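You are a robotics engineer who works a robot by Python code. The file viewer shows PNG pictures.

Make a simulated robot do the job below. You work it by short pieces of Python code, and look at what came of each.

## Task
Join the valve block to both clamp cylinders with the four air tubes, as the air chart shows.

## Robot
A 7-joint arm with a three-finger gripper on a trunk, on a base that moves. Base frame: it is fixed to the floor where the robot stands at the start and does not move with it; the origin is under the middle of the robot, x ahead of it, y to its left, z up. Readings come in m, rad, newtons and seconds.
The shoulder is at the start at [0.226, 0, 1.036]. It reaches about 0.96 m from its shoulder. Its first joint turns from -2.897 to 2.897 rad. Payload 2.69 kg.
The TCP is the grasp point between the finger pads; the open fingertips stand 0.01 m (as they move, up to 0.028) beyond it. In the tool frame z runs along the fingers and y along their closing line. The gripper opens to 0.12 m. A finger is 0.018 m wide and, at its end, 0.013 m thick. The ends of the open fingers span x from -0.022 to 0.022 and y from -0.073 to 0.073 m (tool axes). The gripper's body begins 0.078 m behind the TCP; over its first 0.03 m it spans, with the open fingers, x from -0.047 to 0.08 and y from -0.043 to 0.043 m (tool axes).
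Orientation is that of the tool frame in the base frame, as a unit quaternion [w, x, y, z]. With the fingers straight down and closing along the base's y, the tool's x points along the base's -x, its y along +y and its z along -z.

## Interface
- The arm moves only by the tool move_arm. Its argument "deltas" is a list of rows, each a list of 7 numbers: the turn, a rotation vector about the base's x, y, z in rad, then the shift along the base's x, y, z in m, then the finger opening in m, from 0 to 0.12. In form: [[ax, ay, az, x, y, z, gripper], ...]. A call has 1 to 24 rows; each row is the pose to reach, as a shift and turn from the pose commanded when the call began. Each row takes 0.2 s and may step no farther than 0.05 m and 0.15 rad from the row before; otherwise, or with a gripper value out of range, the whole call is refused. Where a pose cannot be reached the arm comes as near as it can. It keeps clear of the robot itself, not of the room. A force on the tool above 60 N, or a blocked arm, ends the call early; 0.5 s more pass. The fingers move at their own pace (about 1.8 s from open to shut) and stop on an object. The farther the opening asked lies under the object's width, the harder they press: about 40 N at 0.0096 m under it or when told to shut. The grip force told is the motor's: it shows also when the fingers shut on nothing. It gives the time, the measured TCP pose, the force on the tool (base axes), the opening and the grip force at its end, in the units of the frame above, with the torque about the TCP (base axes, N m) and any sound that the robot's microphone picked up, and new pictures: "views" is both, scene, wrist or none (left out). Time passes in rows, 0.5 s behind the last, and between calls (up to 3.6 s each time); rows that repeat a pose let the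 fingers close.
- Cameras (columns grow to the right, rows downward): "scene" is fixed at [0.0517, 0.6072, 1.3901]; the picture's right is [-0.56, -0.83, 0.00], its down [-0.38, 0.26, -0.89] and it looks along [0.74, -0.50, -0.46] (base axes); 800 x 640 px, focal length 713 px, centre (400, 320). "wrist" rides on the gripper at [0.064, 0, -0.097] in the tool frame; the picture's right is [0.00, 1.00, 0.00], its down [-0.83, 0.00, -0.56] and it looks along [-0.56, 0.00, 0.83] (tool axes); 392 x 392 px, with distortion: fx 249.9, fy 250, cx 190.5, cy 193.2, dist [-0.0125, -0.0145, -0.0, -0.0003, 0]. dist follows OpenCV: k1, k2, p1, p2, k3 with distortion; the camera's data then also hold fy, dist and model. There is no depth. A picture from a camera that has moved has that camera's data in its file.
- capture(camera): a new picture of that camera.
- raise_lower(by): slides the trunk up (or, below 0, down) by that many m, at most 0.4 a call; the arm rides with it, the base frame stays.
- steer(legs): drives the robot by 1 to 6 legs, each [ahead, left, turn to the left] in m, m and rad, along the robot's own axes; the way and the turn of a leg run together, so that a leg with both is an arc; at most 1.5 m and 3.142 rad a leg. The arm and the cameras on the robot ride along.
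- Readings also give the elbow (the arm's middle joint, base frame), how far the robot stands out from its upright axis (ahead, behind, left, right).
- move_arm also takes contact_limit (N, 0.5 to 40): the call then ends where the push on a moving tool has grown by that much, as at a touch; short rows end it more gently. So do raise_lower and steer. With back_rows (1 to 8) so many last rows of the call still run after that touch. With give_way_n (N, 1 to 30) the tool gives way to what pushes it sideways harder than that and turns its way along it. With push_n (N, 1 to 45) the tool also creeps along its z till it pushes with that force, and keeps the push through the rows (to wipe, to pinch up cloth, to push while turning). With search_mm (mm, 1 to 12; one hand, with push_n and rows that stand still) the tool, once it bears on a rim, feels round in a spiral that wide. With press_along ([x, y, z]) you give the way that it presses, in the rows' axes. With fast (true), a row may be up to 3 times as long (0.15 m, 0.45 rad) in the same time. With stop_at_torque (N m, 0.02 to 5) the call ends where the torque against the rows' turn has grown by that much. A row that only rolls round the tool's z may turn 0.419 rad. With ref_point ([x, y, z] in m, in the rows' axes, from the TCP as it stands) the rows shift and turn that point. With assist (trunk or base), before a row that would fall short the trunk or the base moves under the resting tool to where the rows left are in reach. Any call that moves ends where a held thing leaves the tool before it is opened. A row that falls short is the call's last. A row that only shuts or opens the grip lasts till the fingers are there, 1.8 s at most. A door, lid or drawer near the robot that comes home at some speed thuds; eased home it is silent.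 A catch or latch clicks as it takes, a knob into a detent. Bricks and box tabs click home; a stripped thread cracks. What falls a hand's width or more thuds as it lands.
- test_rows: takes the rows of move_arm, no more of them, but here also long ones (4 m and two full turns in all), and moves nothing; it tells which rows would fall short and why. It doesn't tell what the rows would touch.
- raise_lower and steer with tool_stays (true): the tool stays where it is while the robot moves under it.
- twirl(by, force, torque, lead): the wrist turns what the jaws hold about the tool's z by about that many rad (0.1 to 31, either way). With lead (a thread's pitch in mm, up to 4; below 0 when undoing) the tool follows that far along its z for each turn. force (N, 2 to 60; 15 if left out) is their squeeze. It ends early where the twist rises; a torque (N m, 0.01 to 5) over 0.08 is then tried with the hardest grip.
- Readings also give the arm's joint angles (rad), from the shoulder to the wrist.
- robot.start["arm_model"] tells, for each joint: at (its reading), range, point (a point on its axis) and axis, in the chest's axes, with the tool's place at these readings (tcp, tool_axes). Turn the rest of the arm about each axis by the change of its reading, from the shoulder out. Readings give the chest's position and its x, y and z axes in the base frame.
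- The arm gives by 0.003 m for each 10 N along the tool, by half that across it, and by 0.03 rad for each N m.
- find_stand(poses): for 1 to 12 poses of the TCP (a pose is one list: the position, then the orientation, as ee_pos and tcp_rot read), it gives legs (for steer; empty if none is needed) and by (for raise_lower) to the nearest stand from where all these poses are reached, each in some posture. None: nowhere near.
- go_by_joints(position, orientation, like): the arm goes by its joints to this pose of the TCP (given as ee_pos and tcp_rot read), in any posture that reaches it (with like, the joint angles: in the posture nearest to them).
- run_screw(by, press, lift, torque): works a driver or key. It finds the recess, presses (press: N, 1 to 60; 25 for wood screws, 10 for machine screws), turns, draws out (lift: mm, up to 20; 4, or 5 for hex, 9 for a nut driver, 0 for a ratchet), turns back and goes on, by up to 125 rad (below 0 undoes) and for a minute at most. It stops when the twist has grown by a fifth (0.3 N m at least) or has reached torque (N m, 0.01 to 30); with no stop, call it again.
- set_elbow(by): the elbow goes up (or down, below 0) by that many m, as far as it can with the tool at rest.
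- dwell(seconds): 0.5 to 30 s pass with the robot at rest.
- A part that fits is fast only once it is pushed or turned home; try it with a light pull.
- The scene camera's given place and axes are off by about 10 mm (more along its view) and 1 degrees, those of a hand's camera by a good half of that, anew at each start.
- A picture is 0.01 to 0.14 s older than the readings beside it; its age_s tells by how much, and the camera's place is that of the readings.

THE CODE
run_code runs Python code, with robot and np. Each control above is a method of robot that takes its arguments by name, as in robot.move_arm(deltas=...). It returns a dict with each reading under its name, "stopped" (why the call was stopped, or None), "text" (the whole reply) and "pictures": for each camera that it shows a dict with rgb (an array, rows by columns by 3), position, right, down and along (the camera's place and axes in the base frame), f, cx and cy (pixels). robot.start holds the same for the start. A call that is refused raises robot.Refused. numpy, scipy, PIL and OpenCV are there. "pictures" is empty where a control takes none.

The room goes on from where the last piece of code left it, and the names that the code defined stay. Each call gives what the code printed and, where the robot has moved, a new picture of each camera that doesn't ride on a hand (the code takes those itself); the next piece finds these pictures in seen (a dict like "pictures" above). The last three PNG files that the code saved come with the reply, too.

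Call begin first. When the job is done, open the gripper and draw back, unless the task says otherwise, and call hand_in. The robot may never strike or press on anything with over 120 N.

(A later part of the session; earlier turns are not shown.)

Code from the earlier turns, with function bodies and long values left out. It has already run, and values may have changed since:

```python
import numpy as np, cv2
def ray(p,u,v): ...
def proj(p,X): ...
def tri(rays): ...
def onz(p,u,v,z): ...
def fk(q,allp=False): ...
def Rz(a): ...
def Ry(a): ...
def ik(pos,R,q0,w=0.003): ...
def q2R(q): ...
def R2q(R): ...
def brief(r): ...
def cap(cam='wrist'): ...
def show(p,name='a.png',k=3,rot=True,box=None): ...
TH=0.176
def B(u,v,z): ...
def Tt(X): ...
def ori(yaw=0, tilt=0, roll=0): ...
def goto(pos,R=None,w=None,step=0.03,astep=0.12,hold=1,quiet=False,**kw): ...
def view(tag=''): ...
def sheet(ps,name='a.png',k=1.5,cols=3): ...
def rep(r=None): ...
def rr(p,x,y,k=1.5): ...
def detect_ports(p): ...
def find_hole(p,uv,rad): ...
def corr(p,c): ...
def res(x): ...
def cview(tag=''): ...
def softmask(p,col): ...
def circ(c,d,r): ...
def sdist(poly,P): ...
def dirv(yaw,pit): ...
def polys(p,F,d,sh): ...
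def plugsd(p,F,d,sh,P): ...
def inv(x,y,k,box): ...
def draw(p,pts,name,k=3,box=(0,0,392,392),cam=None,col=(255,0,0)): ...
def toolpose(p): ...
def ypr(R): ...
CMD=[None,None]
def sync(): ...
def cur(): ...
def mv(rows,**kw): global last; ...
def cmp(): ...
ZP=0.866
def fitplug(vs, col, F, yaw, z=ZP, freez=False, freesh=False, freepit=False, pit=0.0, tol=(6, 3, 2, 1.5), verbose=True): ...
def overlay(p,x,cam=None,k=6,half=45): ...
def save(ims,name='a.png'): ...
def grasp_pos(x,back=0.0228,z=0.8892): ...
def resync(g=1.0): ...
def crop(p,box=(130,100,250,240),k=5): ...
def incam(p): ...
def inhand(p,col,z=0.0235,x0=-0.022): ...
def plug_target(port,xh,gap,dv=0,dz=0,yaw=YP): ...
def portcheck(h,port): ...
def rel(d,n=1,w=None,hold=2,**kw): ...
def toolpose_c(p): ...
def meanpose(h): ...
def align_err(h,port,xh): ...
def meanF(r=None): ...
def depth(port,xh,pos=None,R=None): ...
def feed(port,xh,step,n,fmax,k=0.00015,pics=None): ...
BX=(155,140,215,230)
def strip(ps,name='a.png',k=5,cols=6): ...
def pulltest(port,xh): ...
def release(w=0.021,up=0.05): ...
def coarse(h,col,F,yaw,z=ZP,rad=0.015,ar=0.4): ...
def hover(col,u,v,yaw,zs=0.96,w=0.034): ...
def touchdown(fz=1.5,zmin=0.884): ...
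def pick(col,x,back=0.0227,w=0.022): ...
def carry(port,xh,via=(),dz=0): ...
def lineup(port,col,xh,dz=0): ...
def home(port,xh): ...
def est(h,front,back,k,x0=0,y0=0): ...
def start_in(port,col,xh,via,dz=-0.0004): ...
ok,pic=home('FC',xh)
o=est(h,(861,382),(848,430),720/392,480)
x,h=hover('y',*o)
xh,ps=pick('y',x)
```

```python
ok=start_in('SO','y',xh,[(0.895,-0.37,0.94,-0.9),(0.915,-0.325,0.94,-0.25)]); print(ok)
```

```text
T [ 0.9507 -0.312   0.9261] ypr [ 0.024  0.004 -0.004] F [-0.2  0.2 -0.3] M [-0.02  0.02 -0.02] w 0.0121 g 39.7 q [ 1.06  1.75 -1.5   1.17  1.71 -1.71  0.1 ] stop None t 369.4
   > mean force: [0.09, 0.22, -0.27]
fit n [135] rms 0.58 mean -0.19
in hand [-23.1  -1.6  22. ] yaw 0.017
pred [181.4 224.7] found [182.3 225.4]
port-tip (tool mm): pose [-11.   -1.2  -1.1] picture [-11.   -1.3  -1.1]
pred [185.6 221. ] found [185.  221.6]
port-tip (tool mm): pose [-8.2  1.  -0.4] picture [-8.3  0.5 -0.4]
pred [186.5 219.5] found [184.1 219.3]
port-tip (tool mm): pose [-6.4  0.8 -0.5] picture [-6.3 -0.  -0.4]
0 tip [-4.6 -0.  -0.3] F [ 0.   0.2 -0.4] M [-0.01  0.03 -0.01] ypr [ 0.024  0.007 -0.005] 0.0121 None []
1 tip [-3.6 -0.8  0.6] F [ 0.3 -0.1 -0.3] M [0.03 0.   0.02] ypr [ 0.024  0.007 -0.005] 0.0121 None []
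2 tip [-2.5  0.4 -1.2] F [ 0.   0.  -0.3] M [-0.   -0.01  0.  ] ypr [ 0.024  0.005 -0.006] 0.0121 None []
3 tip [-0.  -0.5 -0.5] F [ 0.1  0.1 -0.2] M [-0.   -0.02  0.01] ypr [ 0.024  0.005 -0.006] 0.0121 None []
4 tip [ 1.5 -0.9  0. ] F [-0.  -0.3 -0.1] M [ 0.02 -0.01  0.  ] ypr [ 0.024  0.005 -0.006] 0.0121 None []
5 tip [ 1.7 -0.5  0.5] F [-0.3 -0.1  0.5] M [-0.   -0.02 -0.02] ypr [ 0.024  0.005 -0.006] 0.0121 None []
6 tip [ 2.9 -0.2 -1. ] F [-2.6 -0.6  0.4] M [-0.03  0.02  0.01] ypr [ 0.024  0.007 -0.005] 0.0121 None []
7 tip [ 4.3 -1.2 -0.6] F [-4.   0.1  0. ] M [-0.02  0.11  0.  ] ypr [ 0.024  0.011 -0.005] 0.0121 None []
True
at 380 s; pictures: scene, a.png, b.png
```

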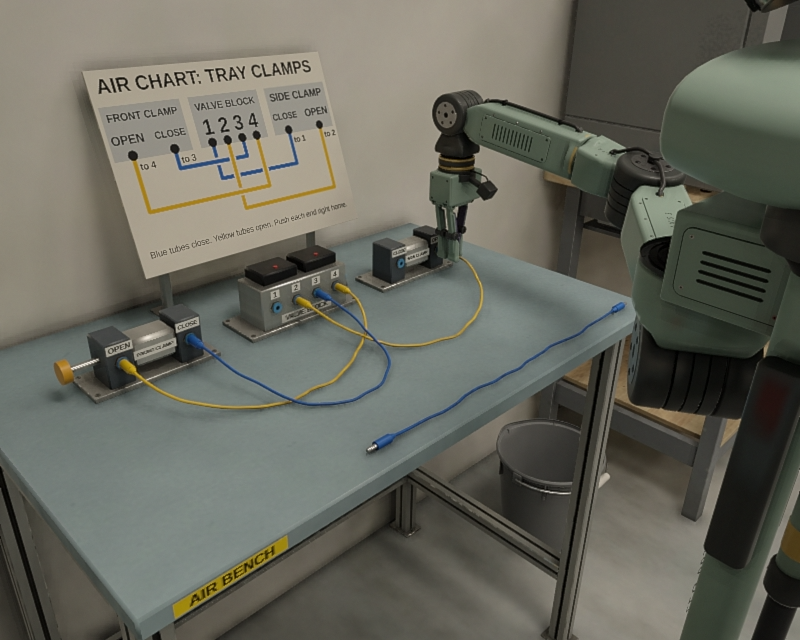

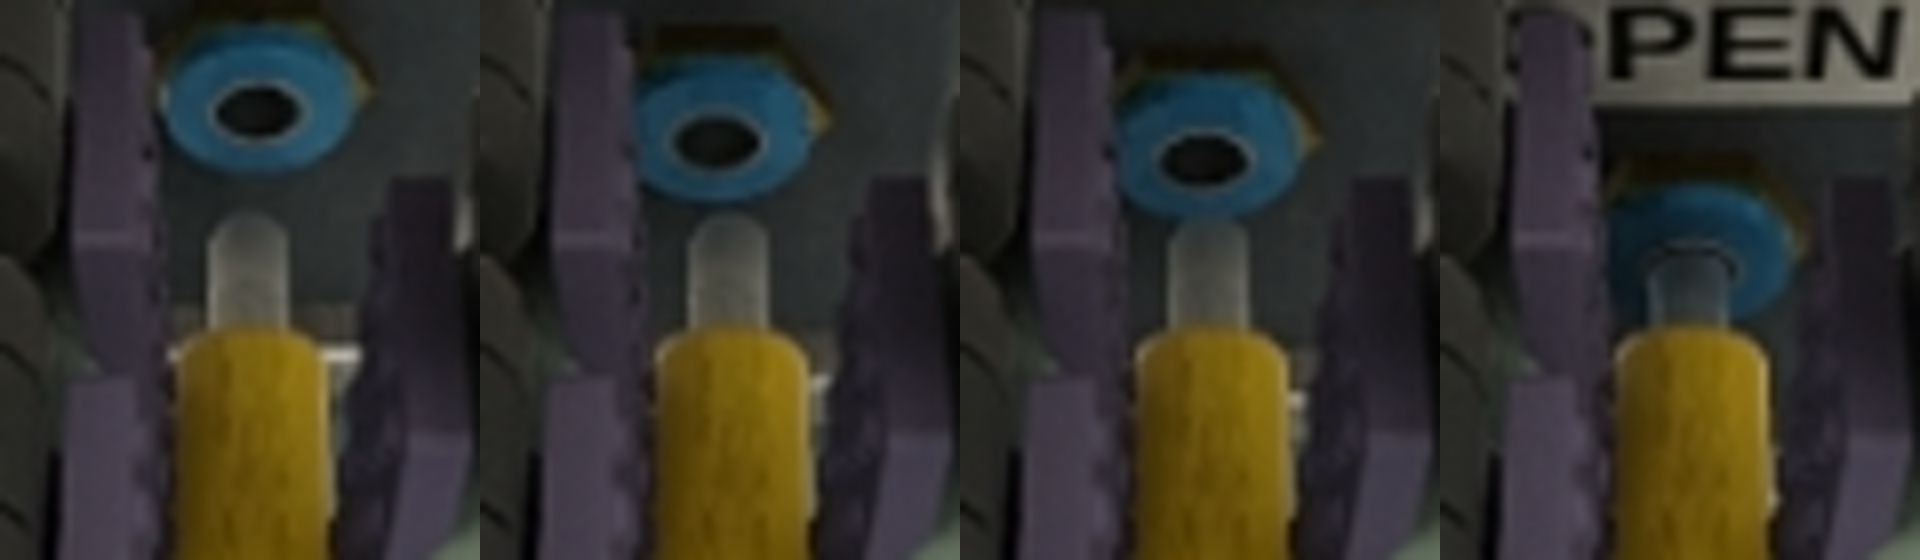

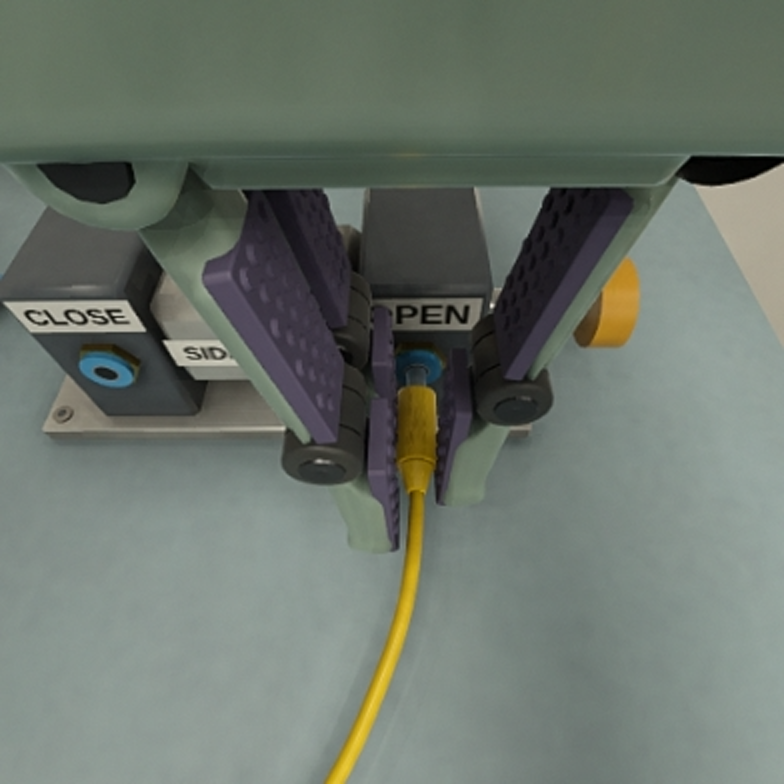

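```python
ok,pic=home('SO',xh); print(ok)
if ok:
    release()
    goto(B(0.85,-0.15,1.0),ori(0.2,0),w=0.06,hold=0,quiet=True)
    goto(B(0.74,0.09,0.98),ori(1.5,0),w=0.08,hold=4); h=cview()
    save([crop(pic,BX,8)[:720],cv2.resize(h['rgb'],(720,720))[::-1,::-1]])
    rows=[]
    for P in (B(0.66,0.11,0.96),B(0.66,0.11,0.888)): rows.append([0,0,0.1]+list(P-CMD[0])+[0.03])
    print(robot.test_rows(deltas=[[float(a_) for a_ in r_] for r_ in rows])['text'])
```

```text
0 tip [ 7.  -0.1  0.2] F [-3.1 -0.5 -0.2] M [-0.02  0.08 -0.01] ypr [ 0.024  0.009 -0.005] 0.0121 None []
1 tip [ 7.   0.4 -0.6] F [-4.4  0.5 -0.1] M [0.01 0.08 0.02] ypr [ 0.026  0.011 -0.005] 0.0121 None []
2 tip [ 8.5  0.3 -0.2] F [-6.8  0.4  0. ] M [-0.02  0.11  0.  ] ypr [ 0.026  0.013 -0.005] 0.0121 None []
3 tip [ 8.6  0.6 -0.1] F [-8.6  0.3  0. ] M [0.03 0.14 0.06] ypr [ 0.026  0.013 -0.005] 0.0121 None []
4 tip [ 9.3  0.8 -0.4] F [-11.1   0.7   0.1] M [0.02 0.22 0.07] ypr [ 0.026  0.015 -0.005] 0.0121 None []
5 tip [10.5  1.   0.3] F [-13.3   0.2   1.1] M [-0.02  0.22 -0.01] ypr [ 0.024  0.015 -0.007] 0.0121 None []
6 tip [14.2  0.9 -0.7] F [-10.2  -1.2  -0.3] M [ 0.    0.24 -0.06] ypr [ 0.024  0.014 -0.003] 0.0121 None ['heard: snap']
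7 tip [14.1 -0.2 -1.1] F [-13.1  -0.3   0.1] M [-0.02  0.24 -0.02] ypr [ 0.026  0.016 -0.002] 0.0121 None []
8 tip [14.1 -0.2 -1.2] F [-15.   -0.2  -0.2] M [-0.01  0.31  0.03] ypr [ 0.024  0.018 -0.002] 0.0121 None []
9 tip [14.1 -0.3 -1.2] F [-21.5   2.3  -0.3] M [0.03 0.41 0.12] ypr [ 0.028  0.024 -0.002] 0.0121 None []
eased [14.1 -0.2 -1.2] [-2.6 -1.5 -0.3]
pull [14.2 -0.3 -1. ] [ 1.1 -1.9 -0. ] []
pull [15.2  0.1 -0.1] [ 5.7 -2.  -0.2] []
back [15.2  0.1  0. ] [ 0.5 -0.7 -1.2]
True
T [ 0.9778 -0.3116  0.9266] ypr [ 0.022  0.006 -0.003] F [ 0.5 -0.8 -0.4] M [ 0.01  0.01 -0.01] w 0.0211 g 0.1 q [ 0.97  1.74 -1.49  1.02  1.68 -1.73  0.04] stop None t 393.9
   > mean force: [-0.04, 0.13, -0.29]
T [ 0.9749 -0.3113  0.9747] ypr [ 0.022  0.005 -0.006] F [-0.3  0.6  0. ] M [ 0.02 -0.04  0.01] w 0.0211 g 0.1 q [ 0.95  1.81 -1.47  0.96  1.71 -1.8   0.02] stop None t 396.9
T [0.7412 0.09   0.9786] ypr [ 1.5    0.004 -0.001] F [ 0.1  0.2 -0.2] M [-0.02 -0.01  0.  ] w 0.0806 g 0.0 q [ 0.79  1.82 -1.19  2.13  1.98 -1.76 -0.07] stop None t 402.0
   > mean force: [-0.38, 0.48, -0.13]
every row is in reach
at 402 s; pictures: scene, a.png
```

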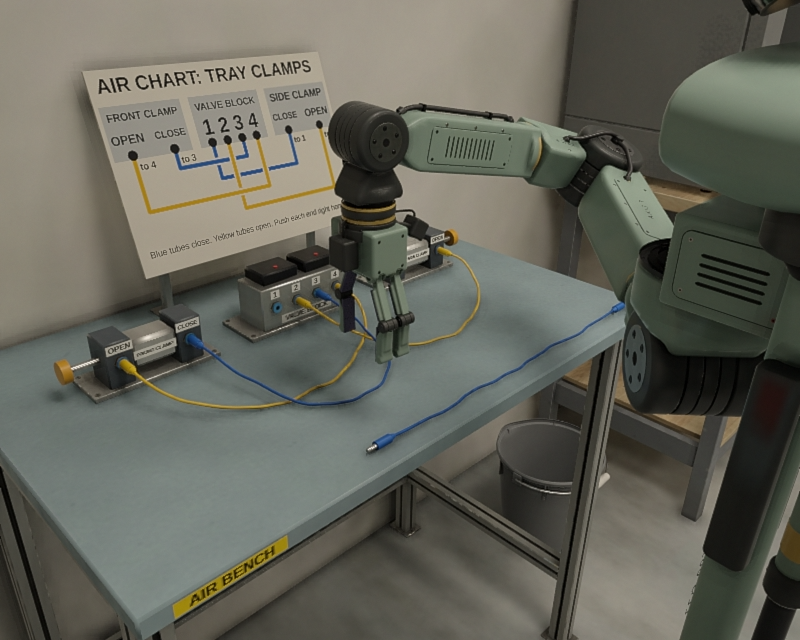

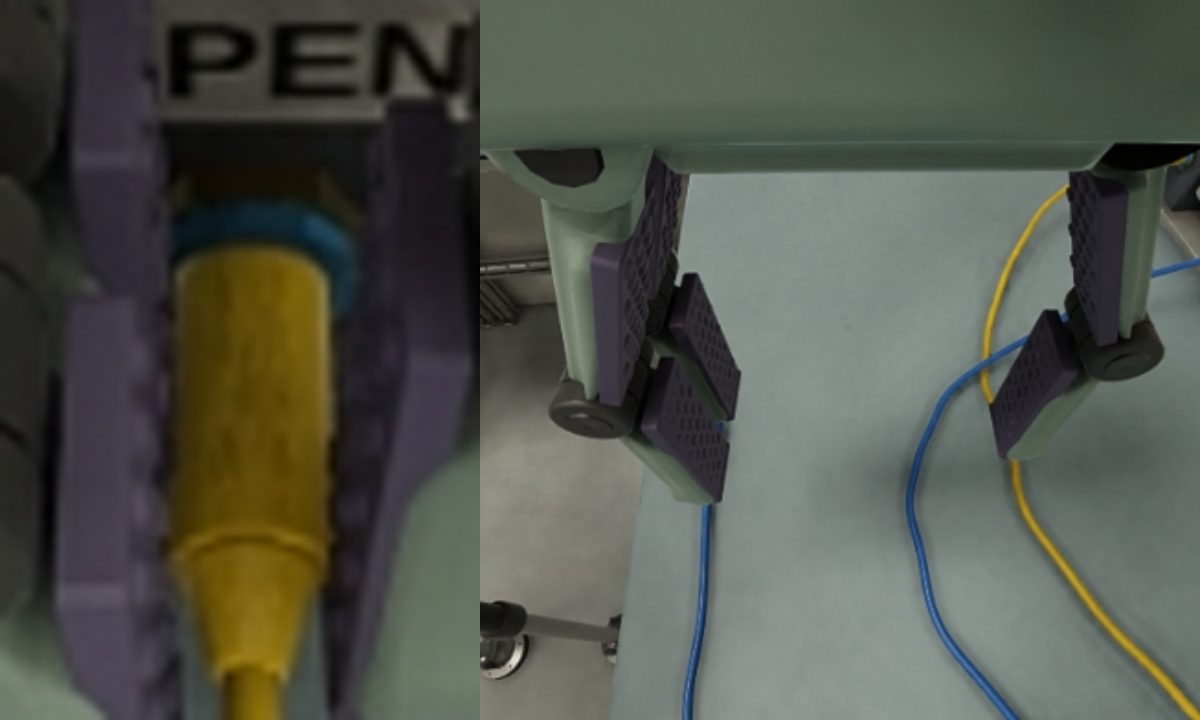

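```python
goto(B(0.67,0.10,0.97),ori(1.55,0),w=0.06,hold=4); h0=cview()
F,a_,sc=coarse(h0,'b',B(0.665,0.135,ZP),1.57+TH,rad=0.03)
x=fitplug([h0],'b',F,a_,tol=(3,2,1.5)); o=(*Tt(x[:3])[:2],x[3]-TH); print(o)
if sc>0.9:
    x,h=hover('b',*o)
    xh,ps=pick('b',x)
    save([crop(q,k=4) for q in [h]+ps])
show(h0,'b.png',k=2)
```

```text
T [0.6704 0.1004 0.969 ] ypr [ 1.541 -0.     0.003] F [-0.4 -0.4  0.8] M [ 0.01 -0.03  0.02] w 0.0605 g 0.1 q [ 0.8   1.82 -1.13  2.33  2.05 -1.71  0.07] stop None t 403.4
   > mean force: [-0.34, -0.04, -0.26]
coarse score 1.0 [0.6686 0.1466 0.866 ] 1.57
fit n [88] rms 0.3 mean -0.2
(np.float64(0.668542438677458), np.float64(0.14527830322107887), np.float64(1.6020727309546066))
coarse score 1.0 [0.668  0.1423 0.866 ] 1.522
fit n [119] rms 0.4 mean -0.32
plug [0.6675 0.1436 0.866 ] 1.592
fit n [137] rms 0.62 mean -0.22
plug [0.6663 0.1446 0.866 ] 1.624
T [0.6692 0.1225 0.8899] ypr [1.62 0.   0.  ] F [-0.1  0.6 -0.1] M [ 0.05  0.   -0.02] w 0.0223 g 0.1 q [ 0.74  1.75 -1.34  2.4   1.86 -1.59  0.07] stop None t 408.0
   > mean force: [0.18, 0.15, 0.11]
   down cmd 0.8893 meas 0.89 Fz -0.3
   down cmd 0.8886 meas 0.89 Fz 0.2
   down cmd 0.8879 meas 0.8883 Fz 0.1
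   down cmd 0.8872 meas 0.8884 Fz 1.3
   down cmd 0.8865 meas 0.8884 Fz 1.3
   down cmd 0.8858 meas 0.8884 Fz 3.1
fit n [152] rms 0.62 mean -0.15
in hand [-22.    0.3  22. ] yaw -0.006
T [0.6682 0.1206 0.8876] ypr [1.62 0.   0.  ] F [1.  0.2 0.8] M [ 0.01 -0.03  0.  ] w 0.012 g 39.7 q [ 0.74  1.74 -1.35  2.4   1.85 -1.59  0.07] stop None t 415.6
   > mean force: [0.22, -0.16, 1.6]
T [0.6685 0.1216 0.9307] ypr [1.62 0.   0.  ] F [ 1.  -0.6 -0.4] M [-0.02  0.    0.04] w 0.012 g 40.2 q [ 0.73  1.78 -1.24  2.36  1.96 -1.65  0.06] stop None t 418.1
   > mean force: [0.24, 0.31, 0.37]
fit n [112] rms 0.43 mean -0.51
in hand [-22.8  -0.4  22. ] yaw -0.025
at 418 s; pictures: scene, a.png, b.png
```

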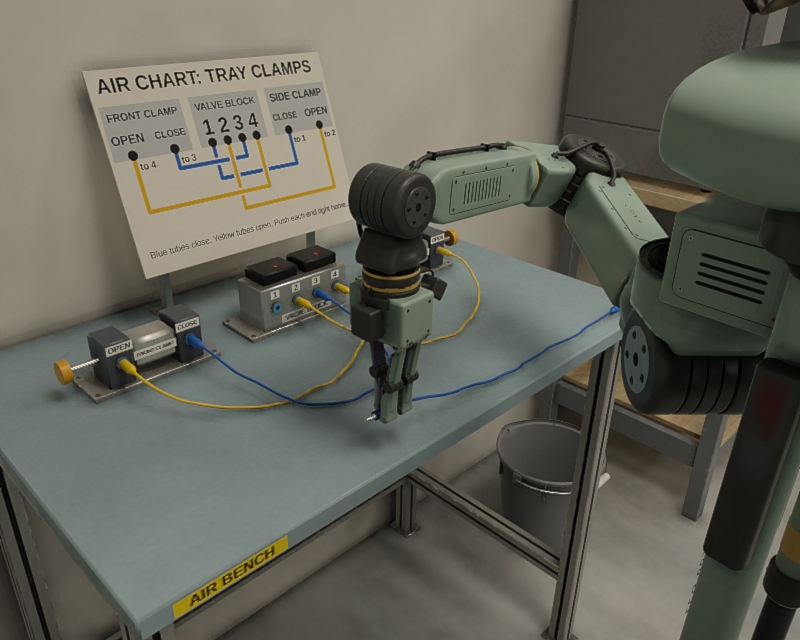

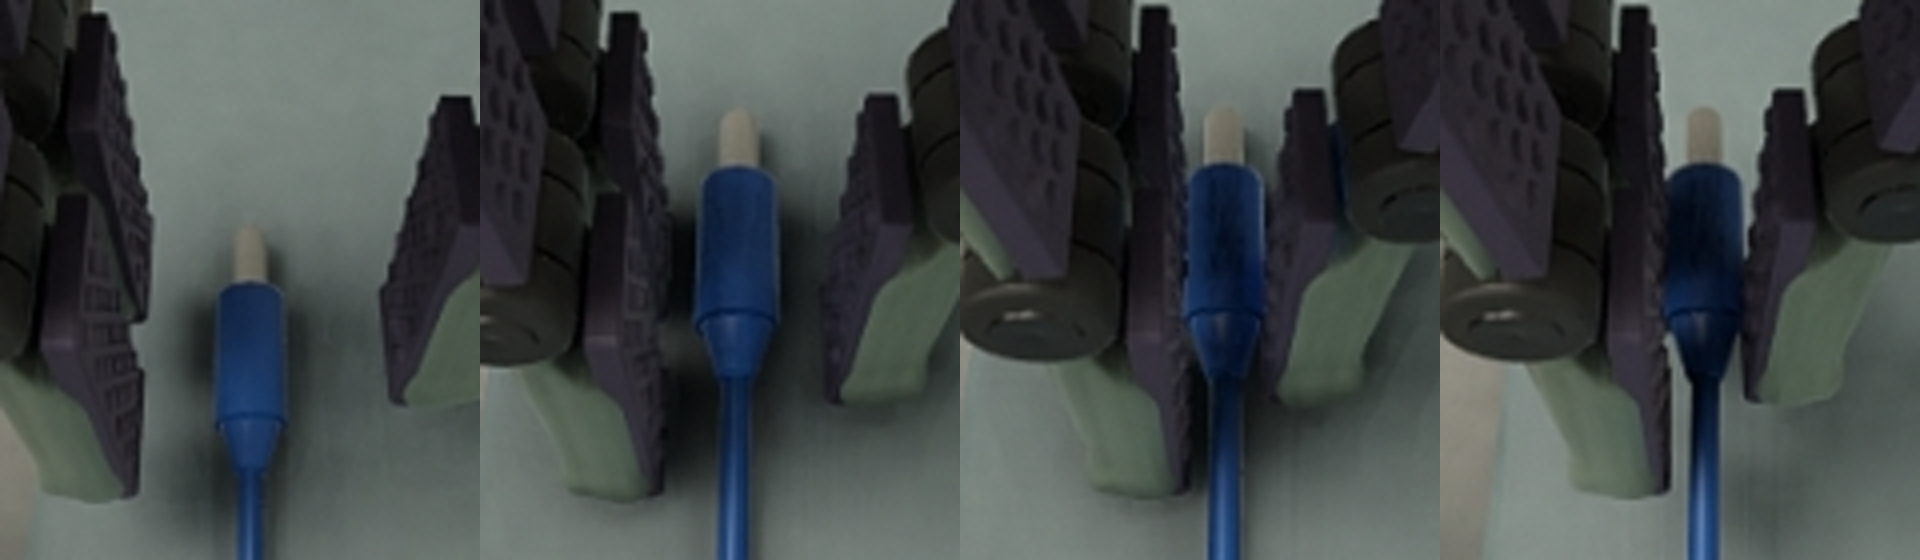

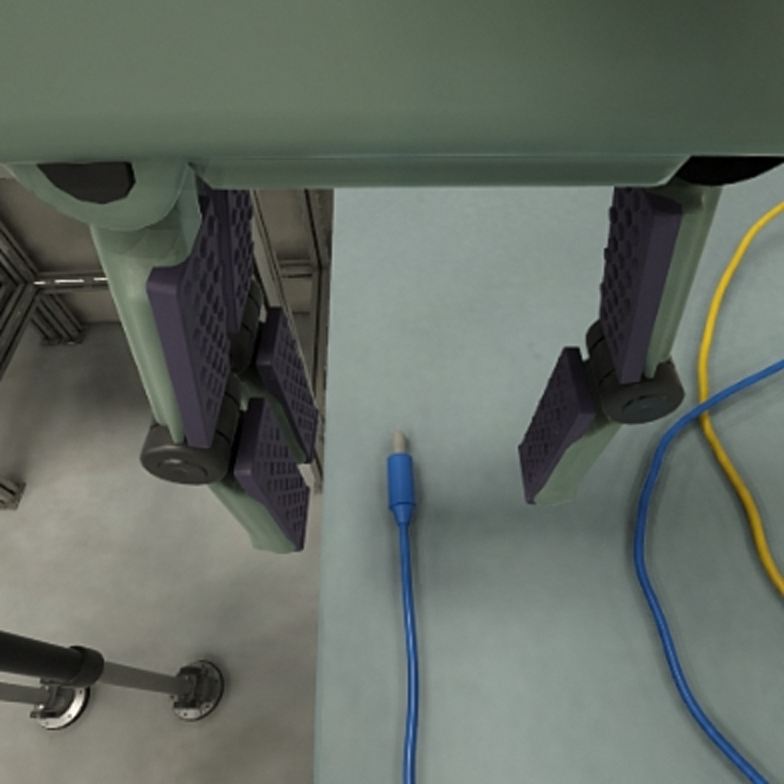

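```python
ok=start_in('V1','b',xh,[(0.72,0.09,0.98,1.1),(0.82,0.06,0.99,0.4),(0.90,0.057,0.97,0.05)]); print(ok)
```

```text
T [0.9422 0.0564 0.9265] ypr [ 0.022  0.    -0.002] F [-0.2 -0.5 -0.5] M [ 0.01 -0.01 -0.01] w 0.012 g 39.6 q [ 0.63  1.85 -1.54  1.51  1.85 -1.62  0.88] stop None t 427.3
   > mean force: [0.16, 0.09, -0.28]
fit n [131] rms 0.55 mean -0.35
in hand [-22.6  -1.6  22. ] yaw 0.02
pred [186.9 225. ] found [186.  223.2]
port-tip (tool mm): pose [-11.3   1.1  -0.8] picture [-10.5   1.2  -0.1]
pred [182.6 221.3] found [184.1 220.4]
port-tip (tool mm): pose [-8.5 -0.7 -0.8] picture [-7.9 -0.  -0.3]
pred [183.6 217.9] found [184.6 218.3]
port-tip (tool mm): pose [-6.5  0.  -0.2] picture [-6.3  0.4 -0.1]
0 tip [-4.9 -1.  -0.4] F [0.1 0.2 0.1] M [0.01 0.01 0.  ] ypr [ 0.022  0.    -0.002] 0.012 None []
1 tip [-2.6 -0.7  0.9] F [-0.1 -0.1 -0. ] M [-0.02  0.03  0.04] ypr [ 0.022  0.    -0.002] 0.012 None []
2 tip [-1.  -0.1  0.2] F [-0.1 -0.  -0.4] M [-0.05 -0.01  0.  ] ypr [ 0.022  0.    -0.002] 0.012 None []
3 tip [ 0.6 -0.5  0.3] F [-0.1 -0.2 -0.3] M [ 0.01 -0.02  0.  ] ypr [ 0.022  0.    -0.002] 0.012 None []
4 tip [ 1.2 -0.7 -0.2] F [-0.2  0.7 -0. ] M [ 0.02 -0.    0.04] ypr [0.022 0.    0.   ] 0.012 None []
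5 tip [ 1.4  0.3 -0.1] F [-1.7  2.   0.4] M [0.07 0.04 0.07] ypr [ 0.024  0.    -0.002] 0.012 None []
6 tip [ 4.8  0.1 -0.3] F [-3.   1.9  0.1] M [0.03 0.05 0.06] ypr [ 0.024  0.002 -0.002] 0.012 None []
7 tip [ 4.9  0.2 -0.3] F [-3.2  0.6  0.2] M [-0.    0.04  0.03] ypr [ 0.024  0.004 -0.004] 0.012 None []
True
at 438 s; pictures: scene, a.png, b.png
```

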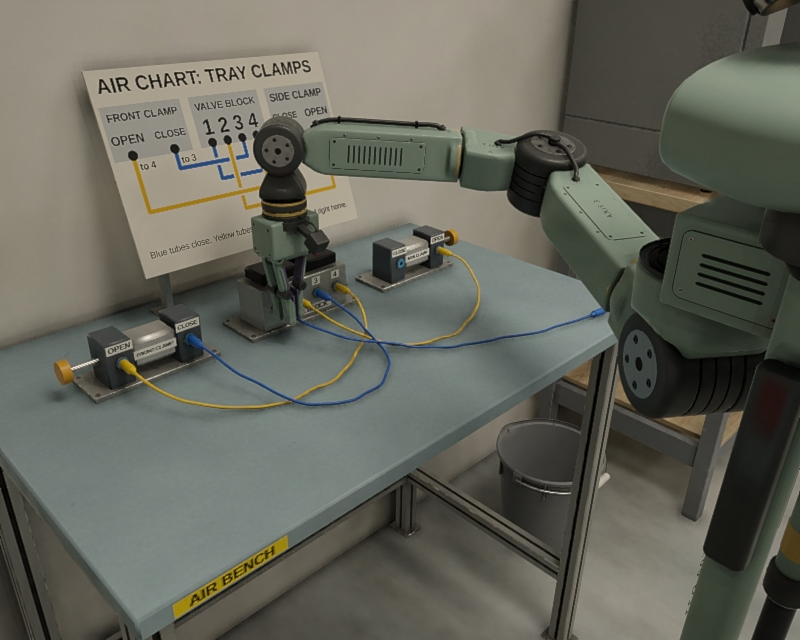

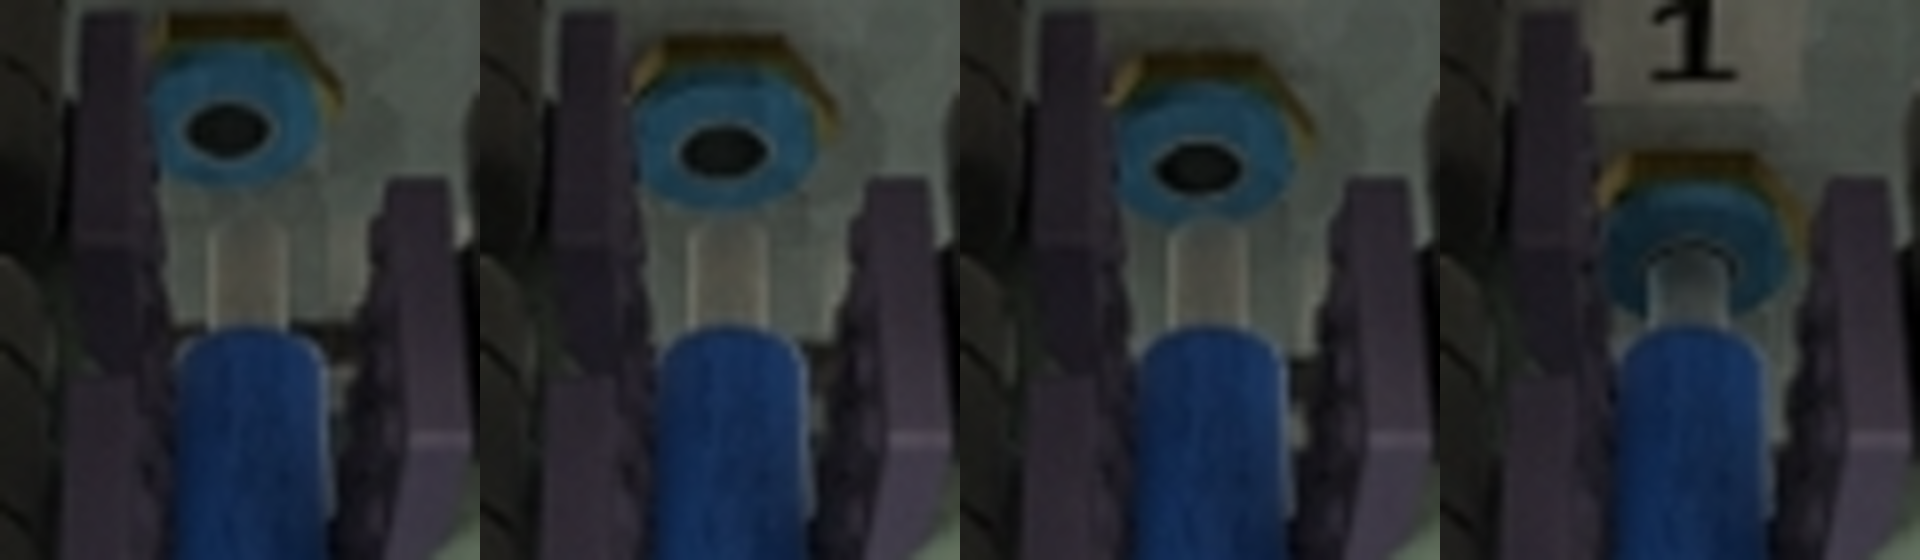

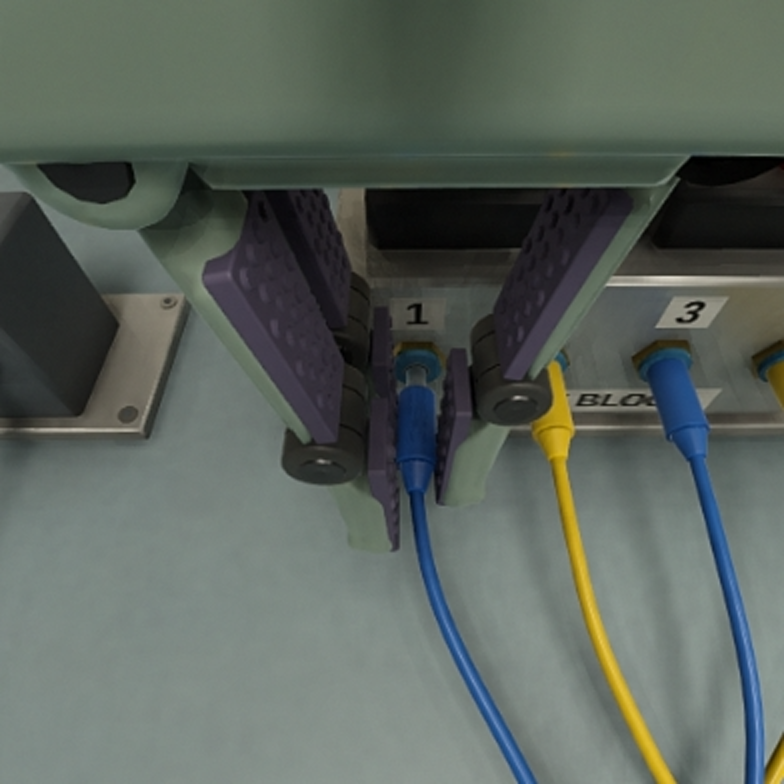

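```python
ok,pic=home('V1',xh); print(ok)
if ok:
    release()
    goto(B(0.82,-0.14,1.0),ori(-0.7,0),w=0.06,hold=0,quiet=True)
    goto(B(0.70,-0.32,0.97),ori(-1.7,0),w=0.08,hold=4); h=cview()
    save([crop(pic,BX,8)[:720],cv2.resize(h['rgb'],(720,720))[::-1,::-1]])
```

```text
0 tip [ 5.6  0.9 -0.2] F [-3.5 -0.3  0.1] M [-0.    0.09 -0.02] ypr [ 0.022  0.004 -0.004] 0.012 None []
1 tip [ 7.9  0.4 -1. ] F [-3.6  0.3  0. ] M [0.01 0.07 0.  ] ypr [ 0.022  0.004 -0.004] 0.012 None []
2 tip [ 8.3  0.6 -0. ] F [-7.2 -0.6  0.4] M [-0.03  0.2  -0.01] ypr [ 0.02   0.006 -0.003] 0.012 None []
3 tip [ 8.8  0.7 -0. ] F [-8.9 -1.   0.6] M [-0.    0.15 -0.03] ypr [ 0.02   0.008 -0.003] 0.012 None []
4 tip [8.9 1.3 0.3] F [-11.1  -0.7   0.2] M [-0.03  0.2   0.  ] ypr [ 0.02   0.011 -0.005] 0.012 None []
5 tip [11.5  0.9 -0.4] F [-10.8  -0.1   0.4] M [-0.04  0.23  0.02] ypr [ 0.022  0.011 -0.005] 0.012 None []
6 tip [14.3  0.1 -1. ] F [-10.4  -0.7   0.1] M [-0.02  0.19  0.02] ypr [ 0.022  0.011 -0.005] 0.012 None ['heard: snap']
7 tip [14.5  0.1 -1.1] F [-12.   -0.6   0.2] M [ 0.    0.23 -0.01] ypr [ 0.022  0.013 -0.005] 0.012 None []
8 tip [14.6  0.1 -1.1] F [-16.7  -1.4   0.4] M [-0.01  0.31  0.03] ypr [ 0.026  0.015 -0.009] 0.012 None []
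9 tip [14.7  0.2 -0.9] F [-20.7  -1.6   0.2] M [-0.04  0.41  0.02] ypr [ 0.024  0.017 -0.006] 0.012 None []
eased [14.6  0.1 -1. ] [-4.7  0.5  0.4]
pull [14.5  0.1 -0.9] [ 1.   0.3 -1.2] []
pull [14.6  0.1 -1. ] [ 4.  -0.2 -1.9] []
pull [14.6  0.1 -0.8] [ 5.4 -1.  -0.2] []
back [14.6  0.2 -1. ] [ 0.7 -0.3  0.3]
True
T [0.9683 0.0577 0.9255] ypr [0.022 0.    0.   ] F [-0.1 -0.1  0.3] M [ 0.    0.   -0.06] w 0.0213 g 0.0 q [ 0.57  1.84 -1.56  1.4   1.83 -1.63  0.82] stop None t 453.6
   > mean force: [-0.06, 0.19, 0.08]
T [0.9641 0.0568 0.9767] ypr [0.022 0.    0.   ] F [-0.9  0.1  0.6] M [-0.02  0.03  0.01] w 0.0213 g 0.0 q [ 0.56  1.9  -1.51  1.36  1.88 -1.7   0.8 ] stop None t 456.5
T [ 0.7014 -0.3193  0.9694] ypr [-1.707  0.     0.   ] F [-0.2 -0.8  0.1] M [ 0.04 -0.02  0.01] w 0.0802 g 0.0 q [ 1.81  1.91 -1.34  1.97  1.98 -1.64  1.92] stop None t 461.5
   > mean force: [-0.01, -0.19, -0.15]
at 462 s; pictures: scene, a.png
```

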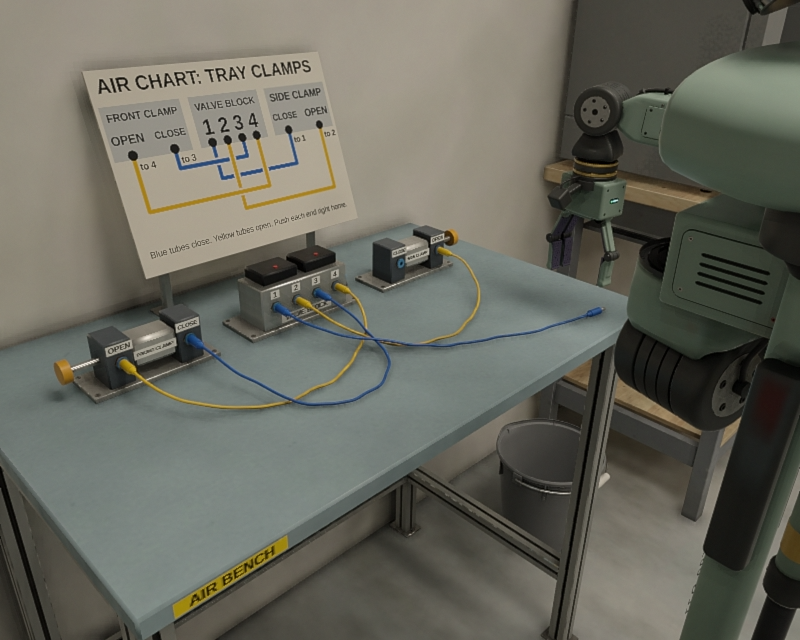

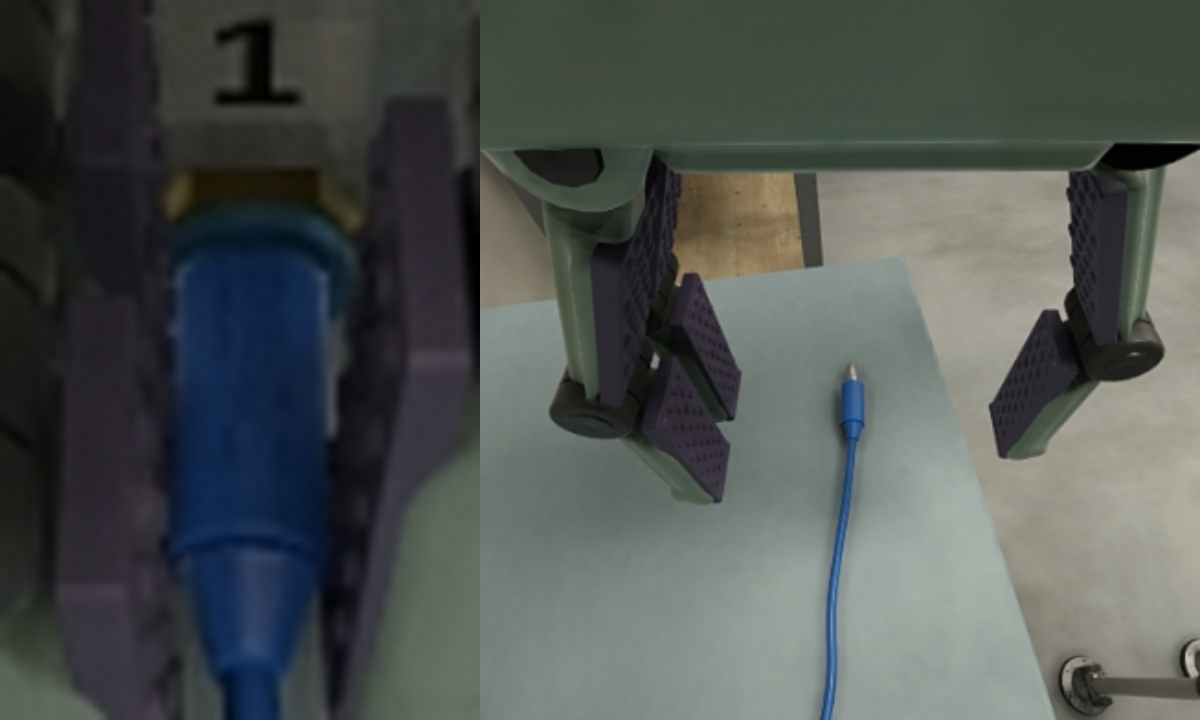

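```python
o=est(h,(852,385),(852,438),720/392,480)
x,h=hover('b',*o)
xh,ps=pick('b',x)
save([crop(q,k=4) for q in [h]+ps])
```

```text
[ 0.694 -0.387 -1.71 ]
coarse score 1.0 [ 0.6923 -0.3882  0.866 ] -1.79
fit n [113] rms 0.41 mean -0.33
plug [ 0.6939 -0.3862  0.866 ] -1.706
fit n [132] rms 0.54 mean -0.27
plug [ 0.6944 -0.3867  0.866 ] -1.71
T [ 0.6987 -0.3648  0.8919] ypr [-1.707 -0.     0.003] F [-0.3  0.4  0.1] M [-0.01  0.01 -0.02] w 0.0218 g 0.0 q [ 1.83  1.8  -1.49  1.95  1.81 -1.56  1.83] stop None t 466.2
   > mean force: [-0.17, 0.01, 0.12]
   down cmd 0.8893 meas 0.892 Fz -0.2
   down cmd 0.8886 meas 0.89 Fz 0.1
   down cmd 0.8879 meas 0.8896 Fz -0.1
   down cmd 0.8872 meas 0.8888 Fz 0.7
   down cmd 0.8865 meas 0.8888 Fz 3.0
fit n [162] rms 0.61 mean -0.08
in hand [-19.7  -0.7  22. ] yaw 0.004
fit n [150] rms 0.53 mean -0.21
in hand [-22.5  -0.1  22. ] yaw -0.002
T [ 0.6981 -0.362   0.8872] ypr [-1.704  0.002 -0.004] F [-0.  -0.8  0.1] M [-0.02 -0.01 -0.02] w 0.012 g 39.7 q [ 1.83  1.8  -1.5   1.96  1.81 -1.55  1.84] stop None t 474.7
   > mean force: [0.37, 0.26, 1.08]
T [ 0.6995 -0.3604  0.9307] ypr [-1.704 -0.001 -0.004] F [-0.2  0.1  0.4] M [ 0.   -0.03 -0.02] w 0.012 g 39.4 q [ 1.83  1.85 -1.43  1.92  1.88 -1.61  1.82] stop None t 477.2
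   > mean force: [-0.19, -0.07, -0.56]
fit n [136] rms 0.29 mean -0.66
in hand [-23.3  -1.6  22. ] yaw 0.016
at 477 s; pictures: scene, a.png
```

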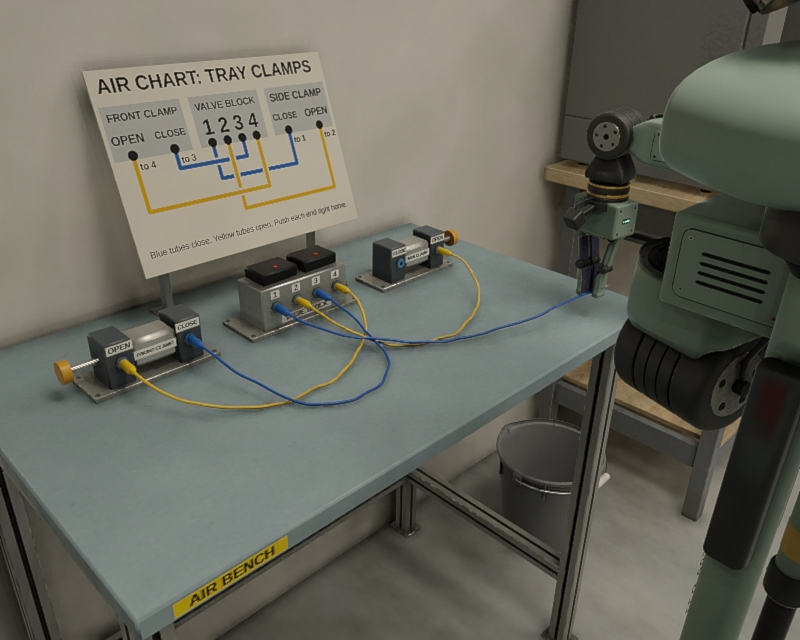

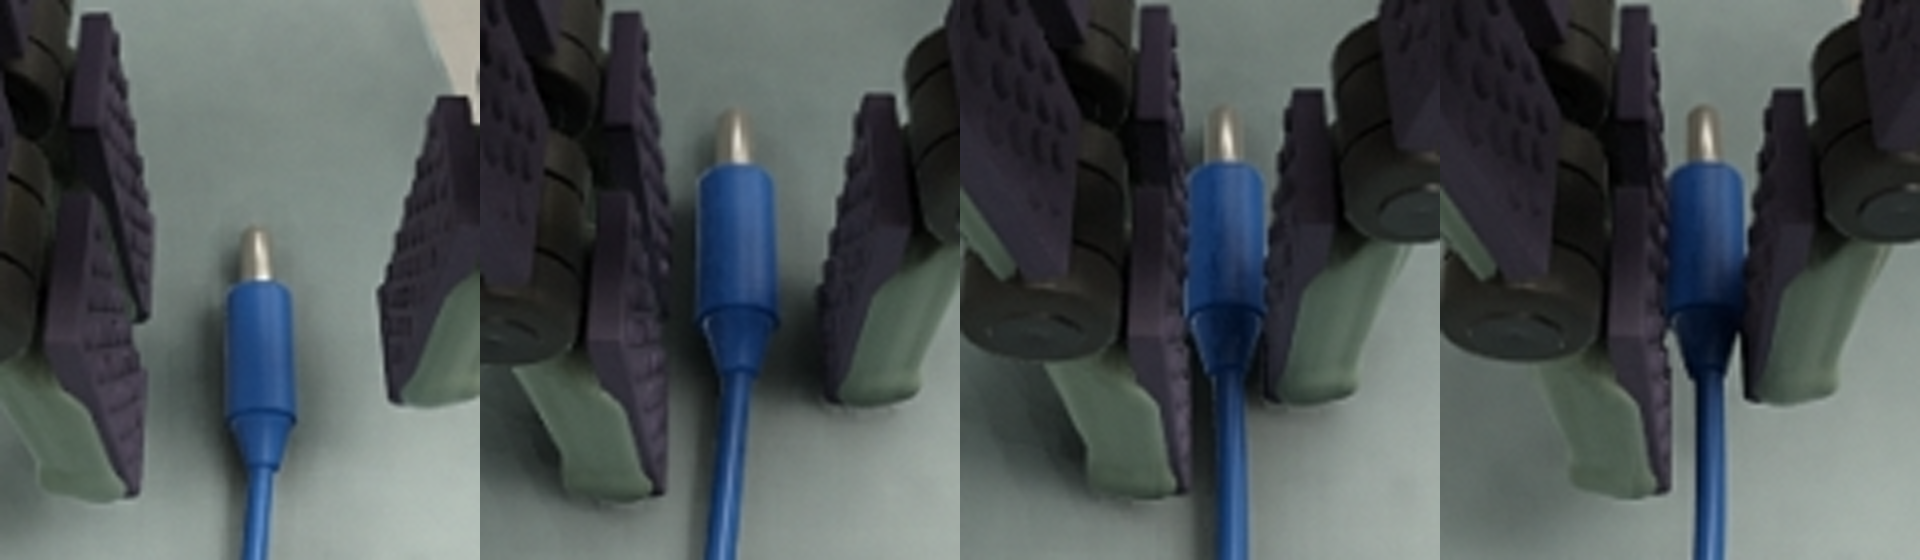

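```python
ok=start_in('SC','b',xh,[(0.77,-0.31,0.96,-1.0),(0.87,-0.24,0.96,-0.3)]); print(ok)
```

```text
T [ 0.9494 -0.2134  0.9265] ypr [0.026 0.004 0.   ] F [ 0.6  0.8 -0.5] M [-0.02  0.01  0.05] w 0.012 g 40.4 q [ 1.02  1.76 -1.47  1.38  1.74 -1.71  0.35] stop None t 484.7
   > mean force: [-0.03, -0.18, -0.08]
fit n [139] rms 0.49 mean -0.5
in hand [-22.9  -1.7  22. ] yaw 0.018
pred [185.  225.1] found [184. 224.]
port-tip (tool mm): pose [-11.1   0.6  -0.2] picture [-10.8  -0.1   0. ]
pred [185.9 221.9] found [185.3 221.3]
port-tip (tool mm): pose [-9.5  1.1  0.1] picture [-9.   0.7  0.5]
pred [184.9 220.1] found [183.9 219.4]
port-tip (tool mm): pose [-7.1  0.1 -0.8] picture [-6.5 -0.1 -0.3]
0 tip [-3.2  0.5 -0.8] F [-0.2 -0.1  0. ] M [0.02 0.03 0.04] ypr [0.026 0.004 0.   ] 0.012 None []
1 tip [-2.4  0.5 -0. ] F [ 0.1 -0.1 -0. ] M [ 0.01 -0.    0.  ] ypr [0.026 0.004 0.   ] 0.012 None []
2 tip [-0.8  0.5 -0.7] F [ 0.  -0.4 -0.1] M [-0.   -0.01 -0.02] ypr [0.026 0.004 0.   ] 0.012 None []
3 tip [-0.6  0.4  0.6] F [ 0.1 -0.   0.1] M [-0.01  0.01 -0.03] ypr [0.026 0.004 0.   ] 0.012 None []
4 tip [ 2.4  1.1 -0.7] F [-0.4  0.3  0. ] M [0.03 0.01 0.04] ypr [0.026 0.004 0.   ] 0.012 None []
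5 tip [ 3.3 -0.1 -0.1] F [-1.7  2.3  1.2] M [ 0.05 -0.06  0.1 ] ypr [0.028 0.004 0.   ] 0.012 None []
6 tip [ 3.  -0.3 -0. ] F [-2.8  0.8  1.9] M [ 0.02 -0.02  0.02] ypr [ 0.026  0.002 -0.002] 0.012 None []
7 tip [ 4.   0.5 -1.2] F [-3.9  1.9  0.6] M [0.05 0.06 0.03] ypr [0.028 0.006 0.001] 0.012 None []
True
at 495 s; pictures: scene, a.png, b.png
```

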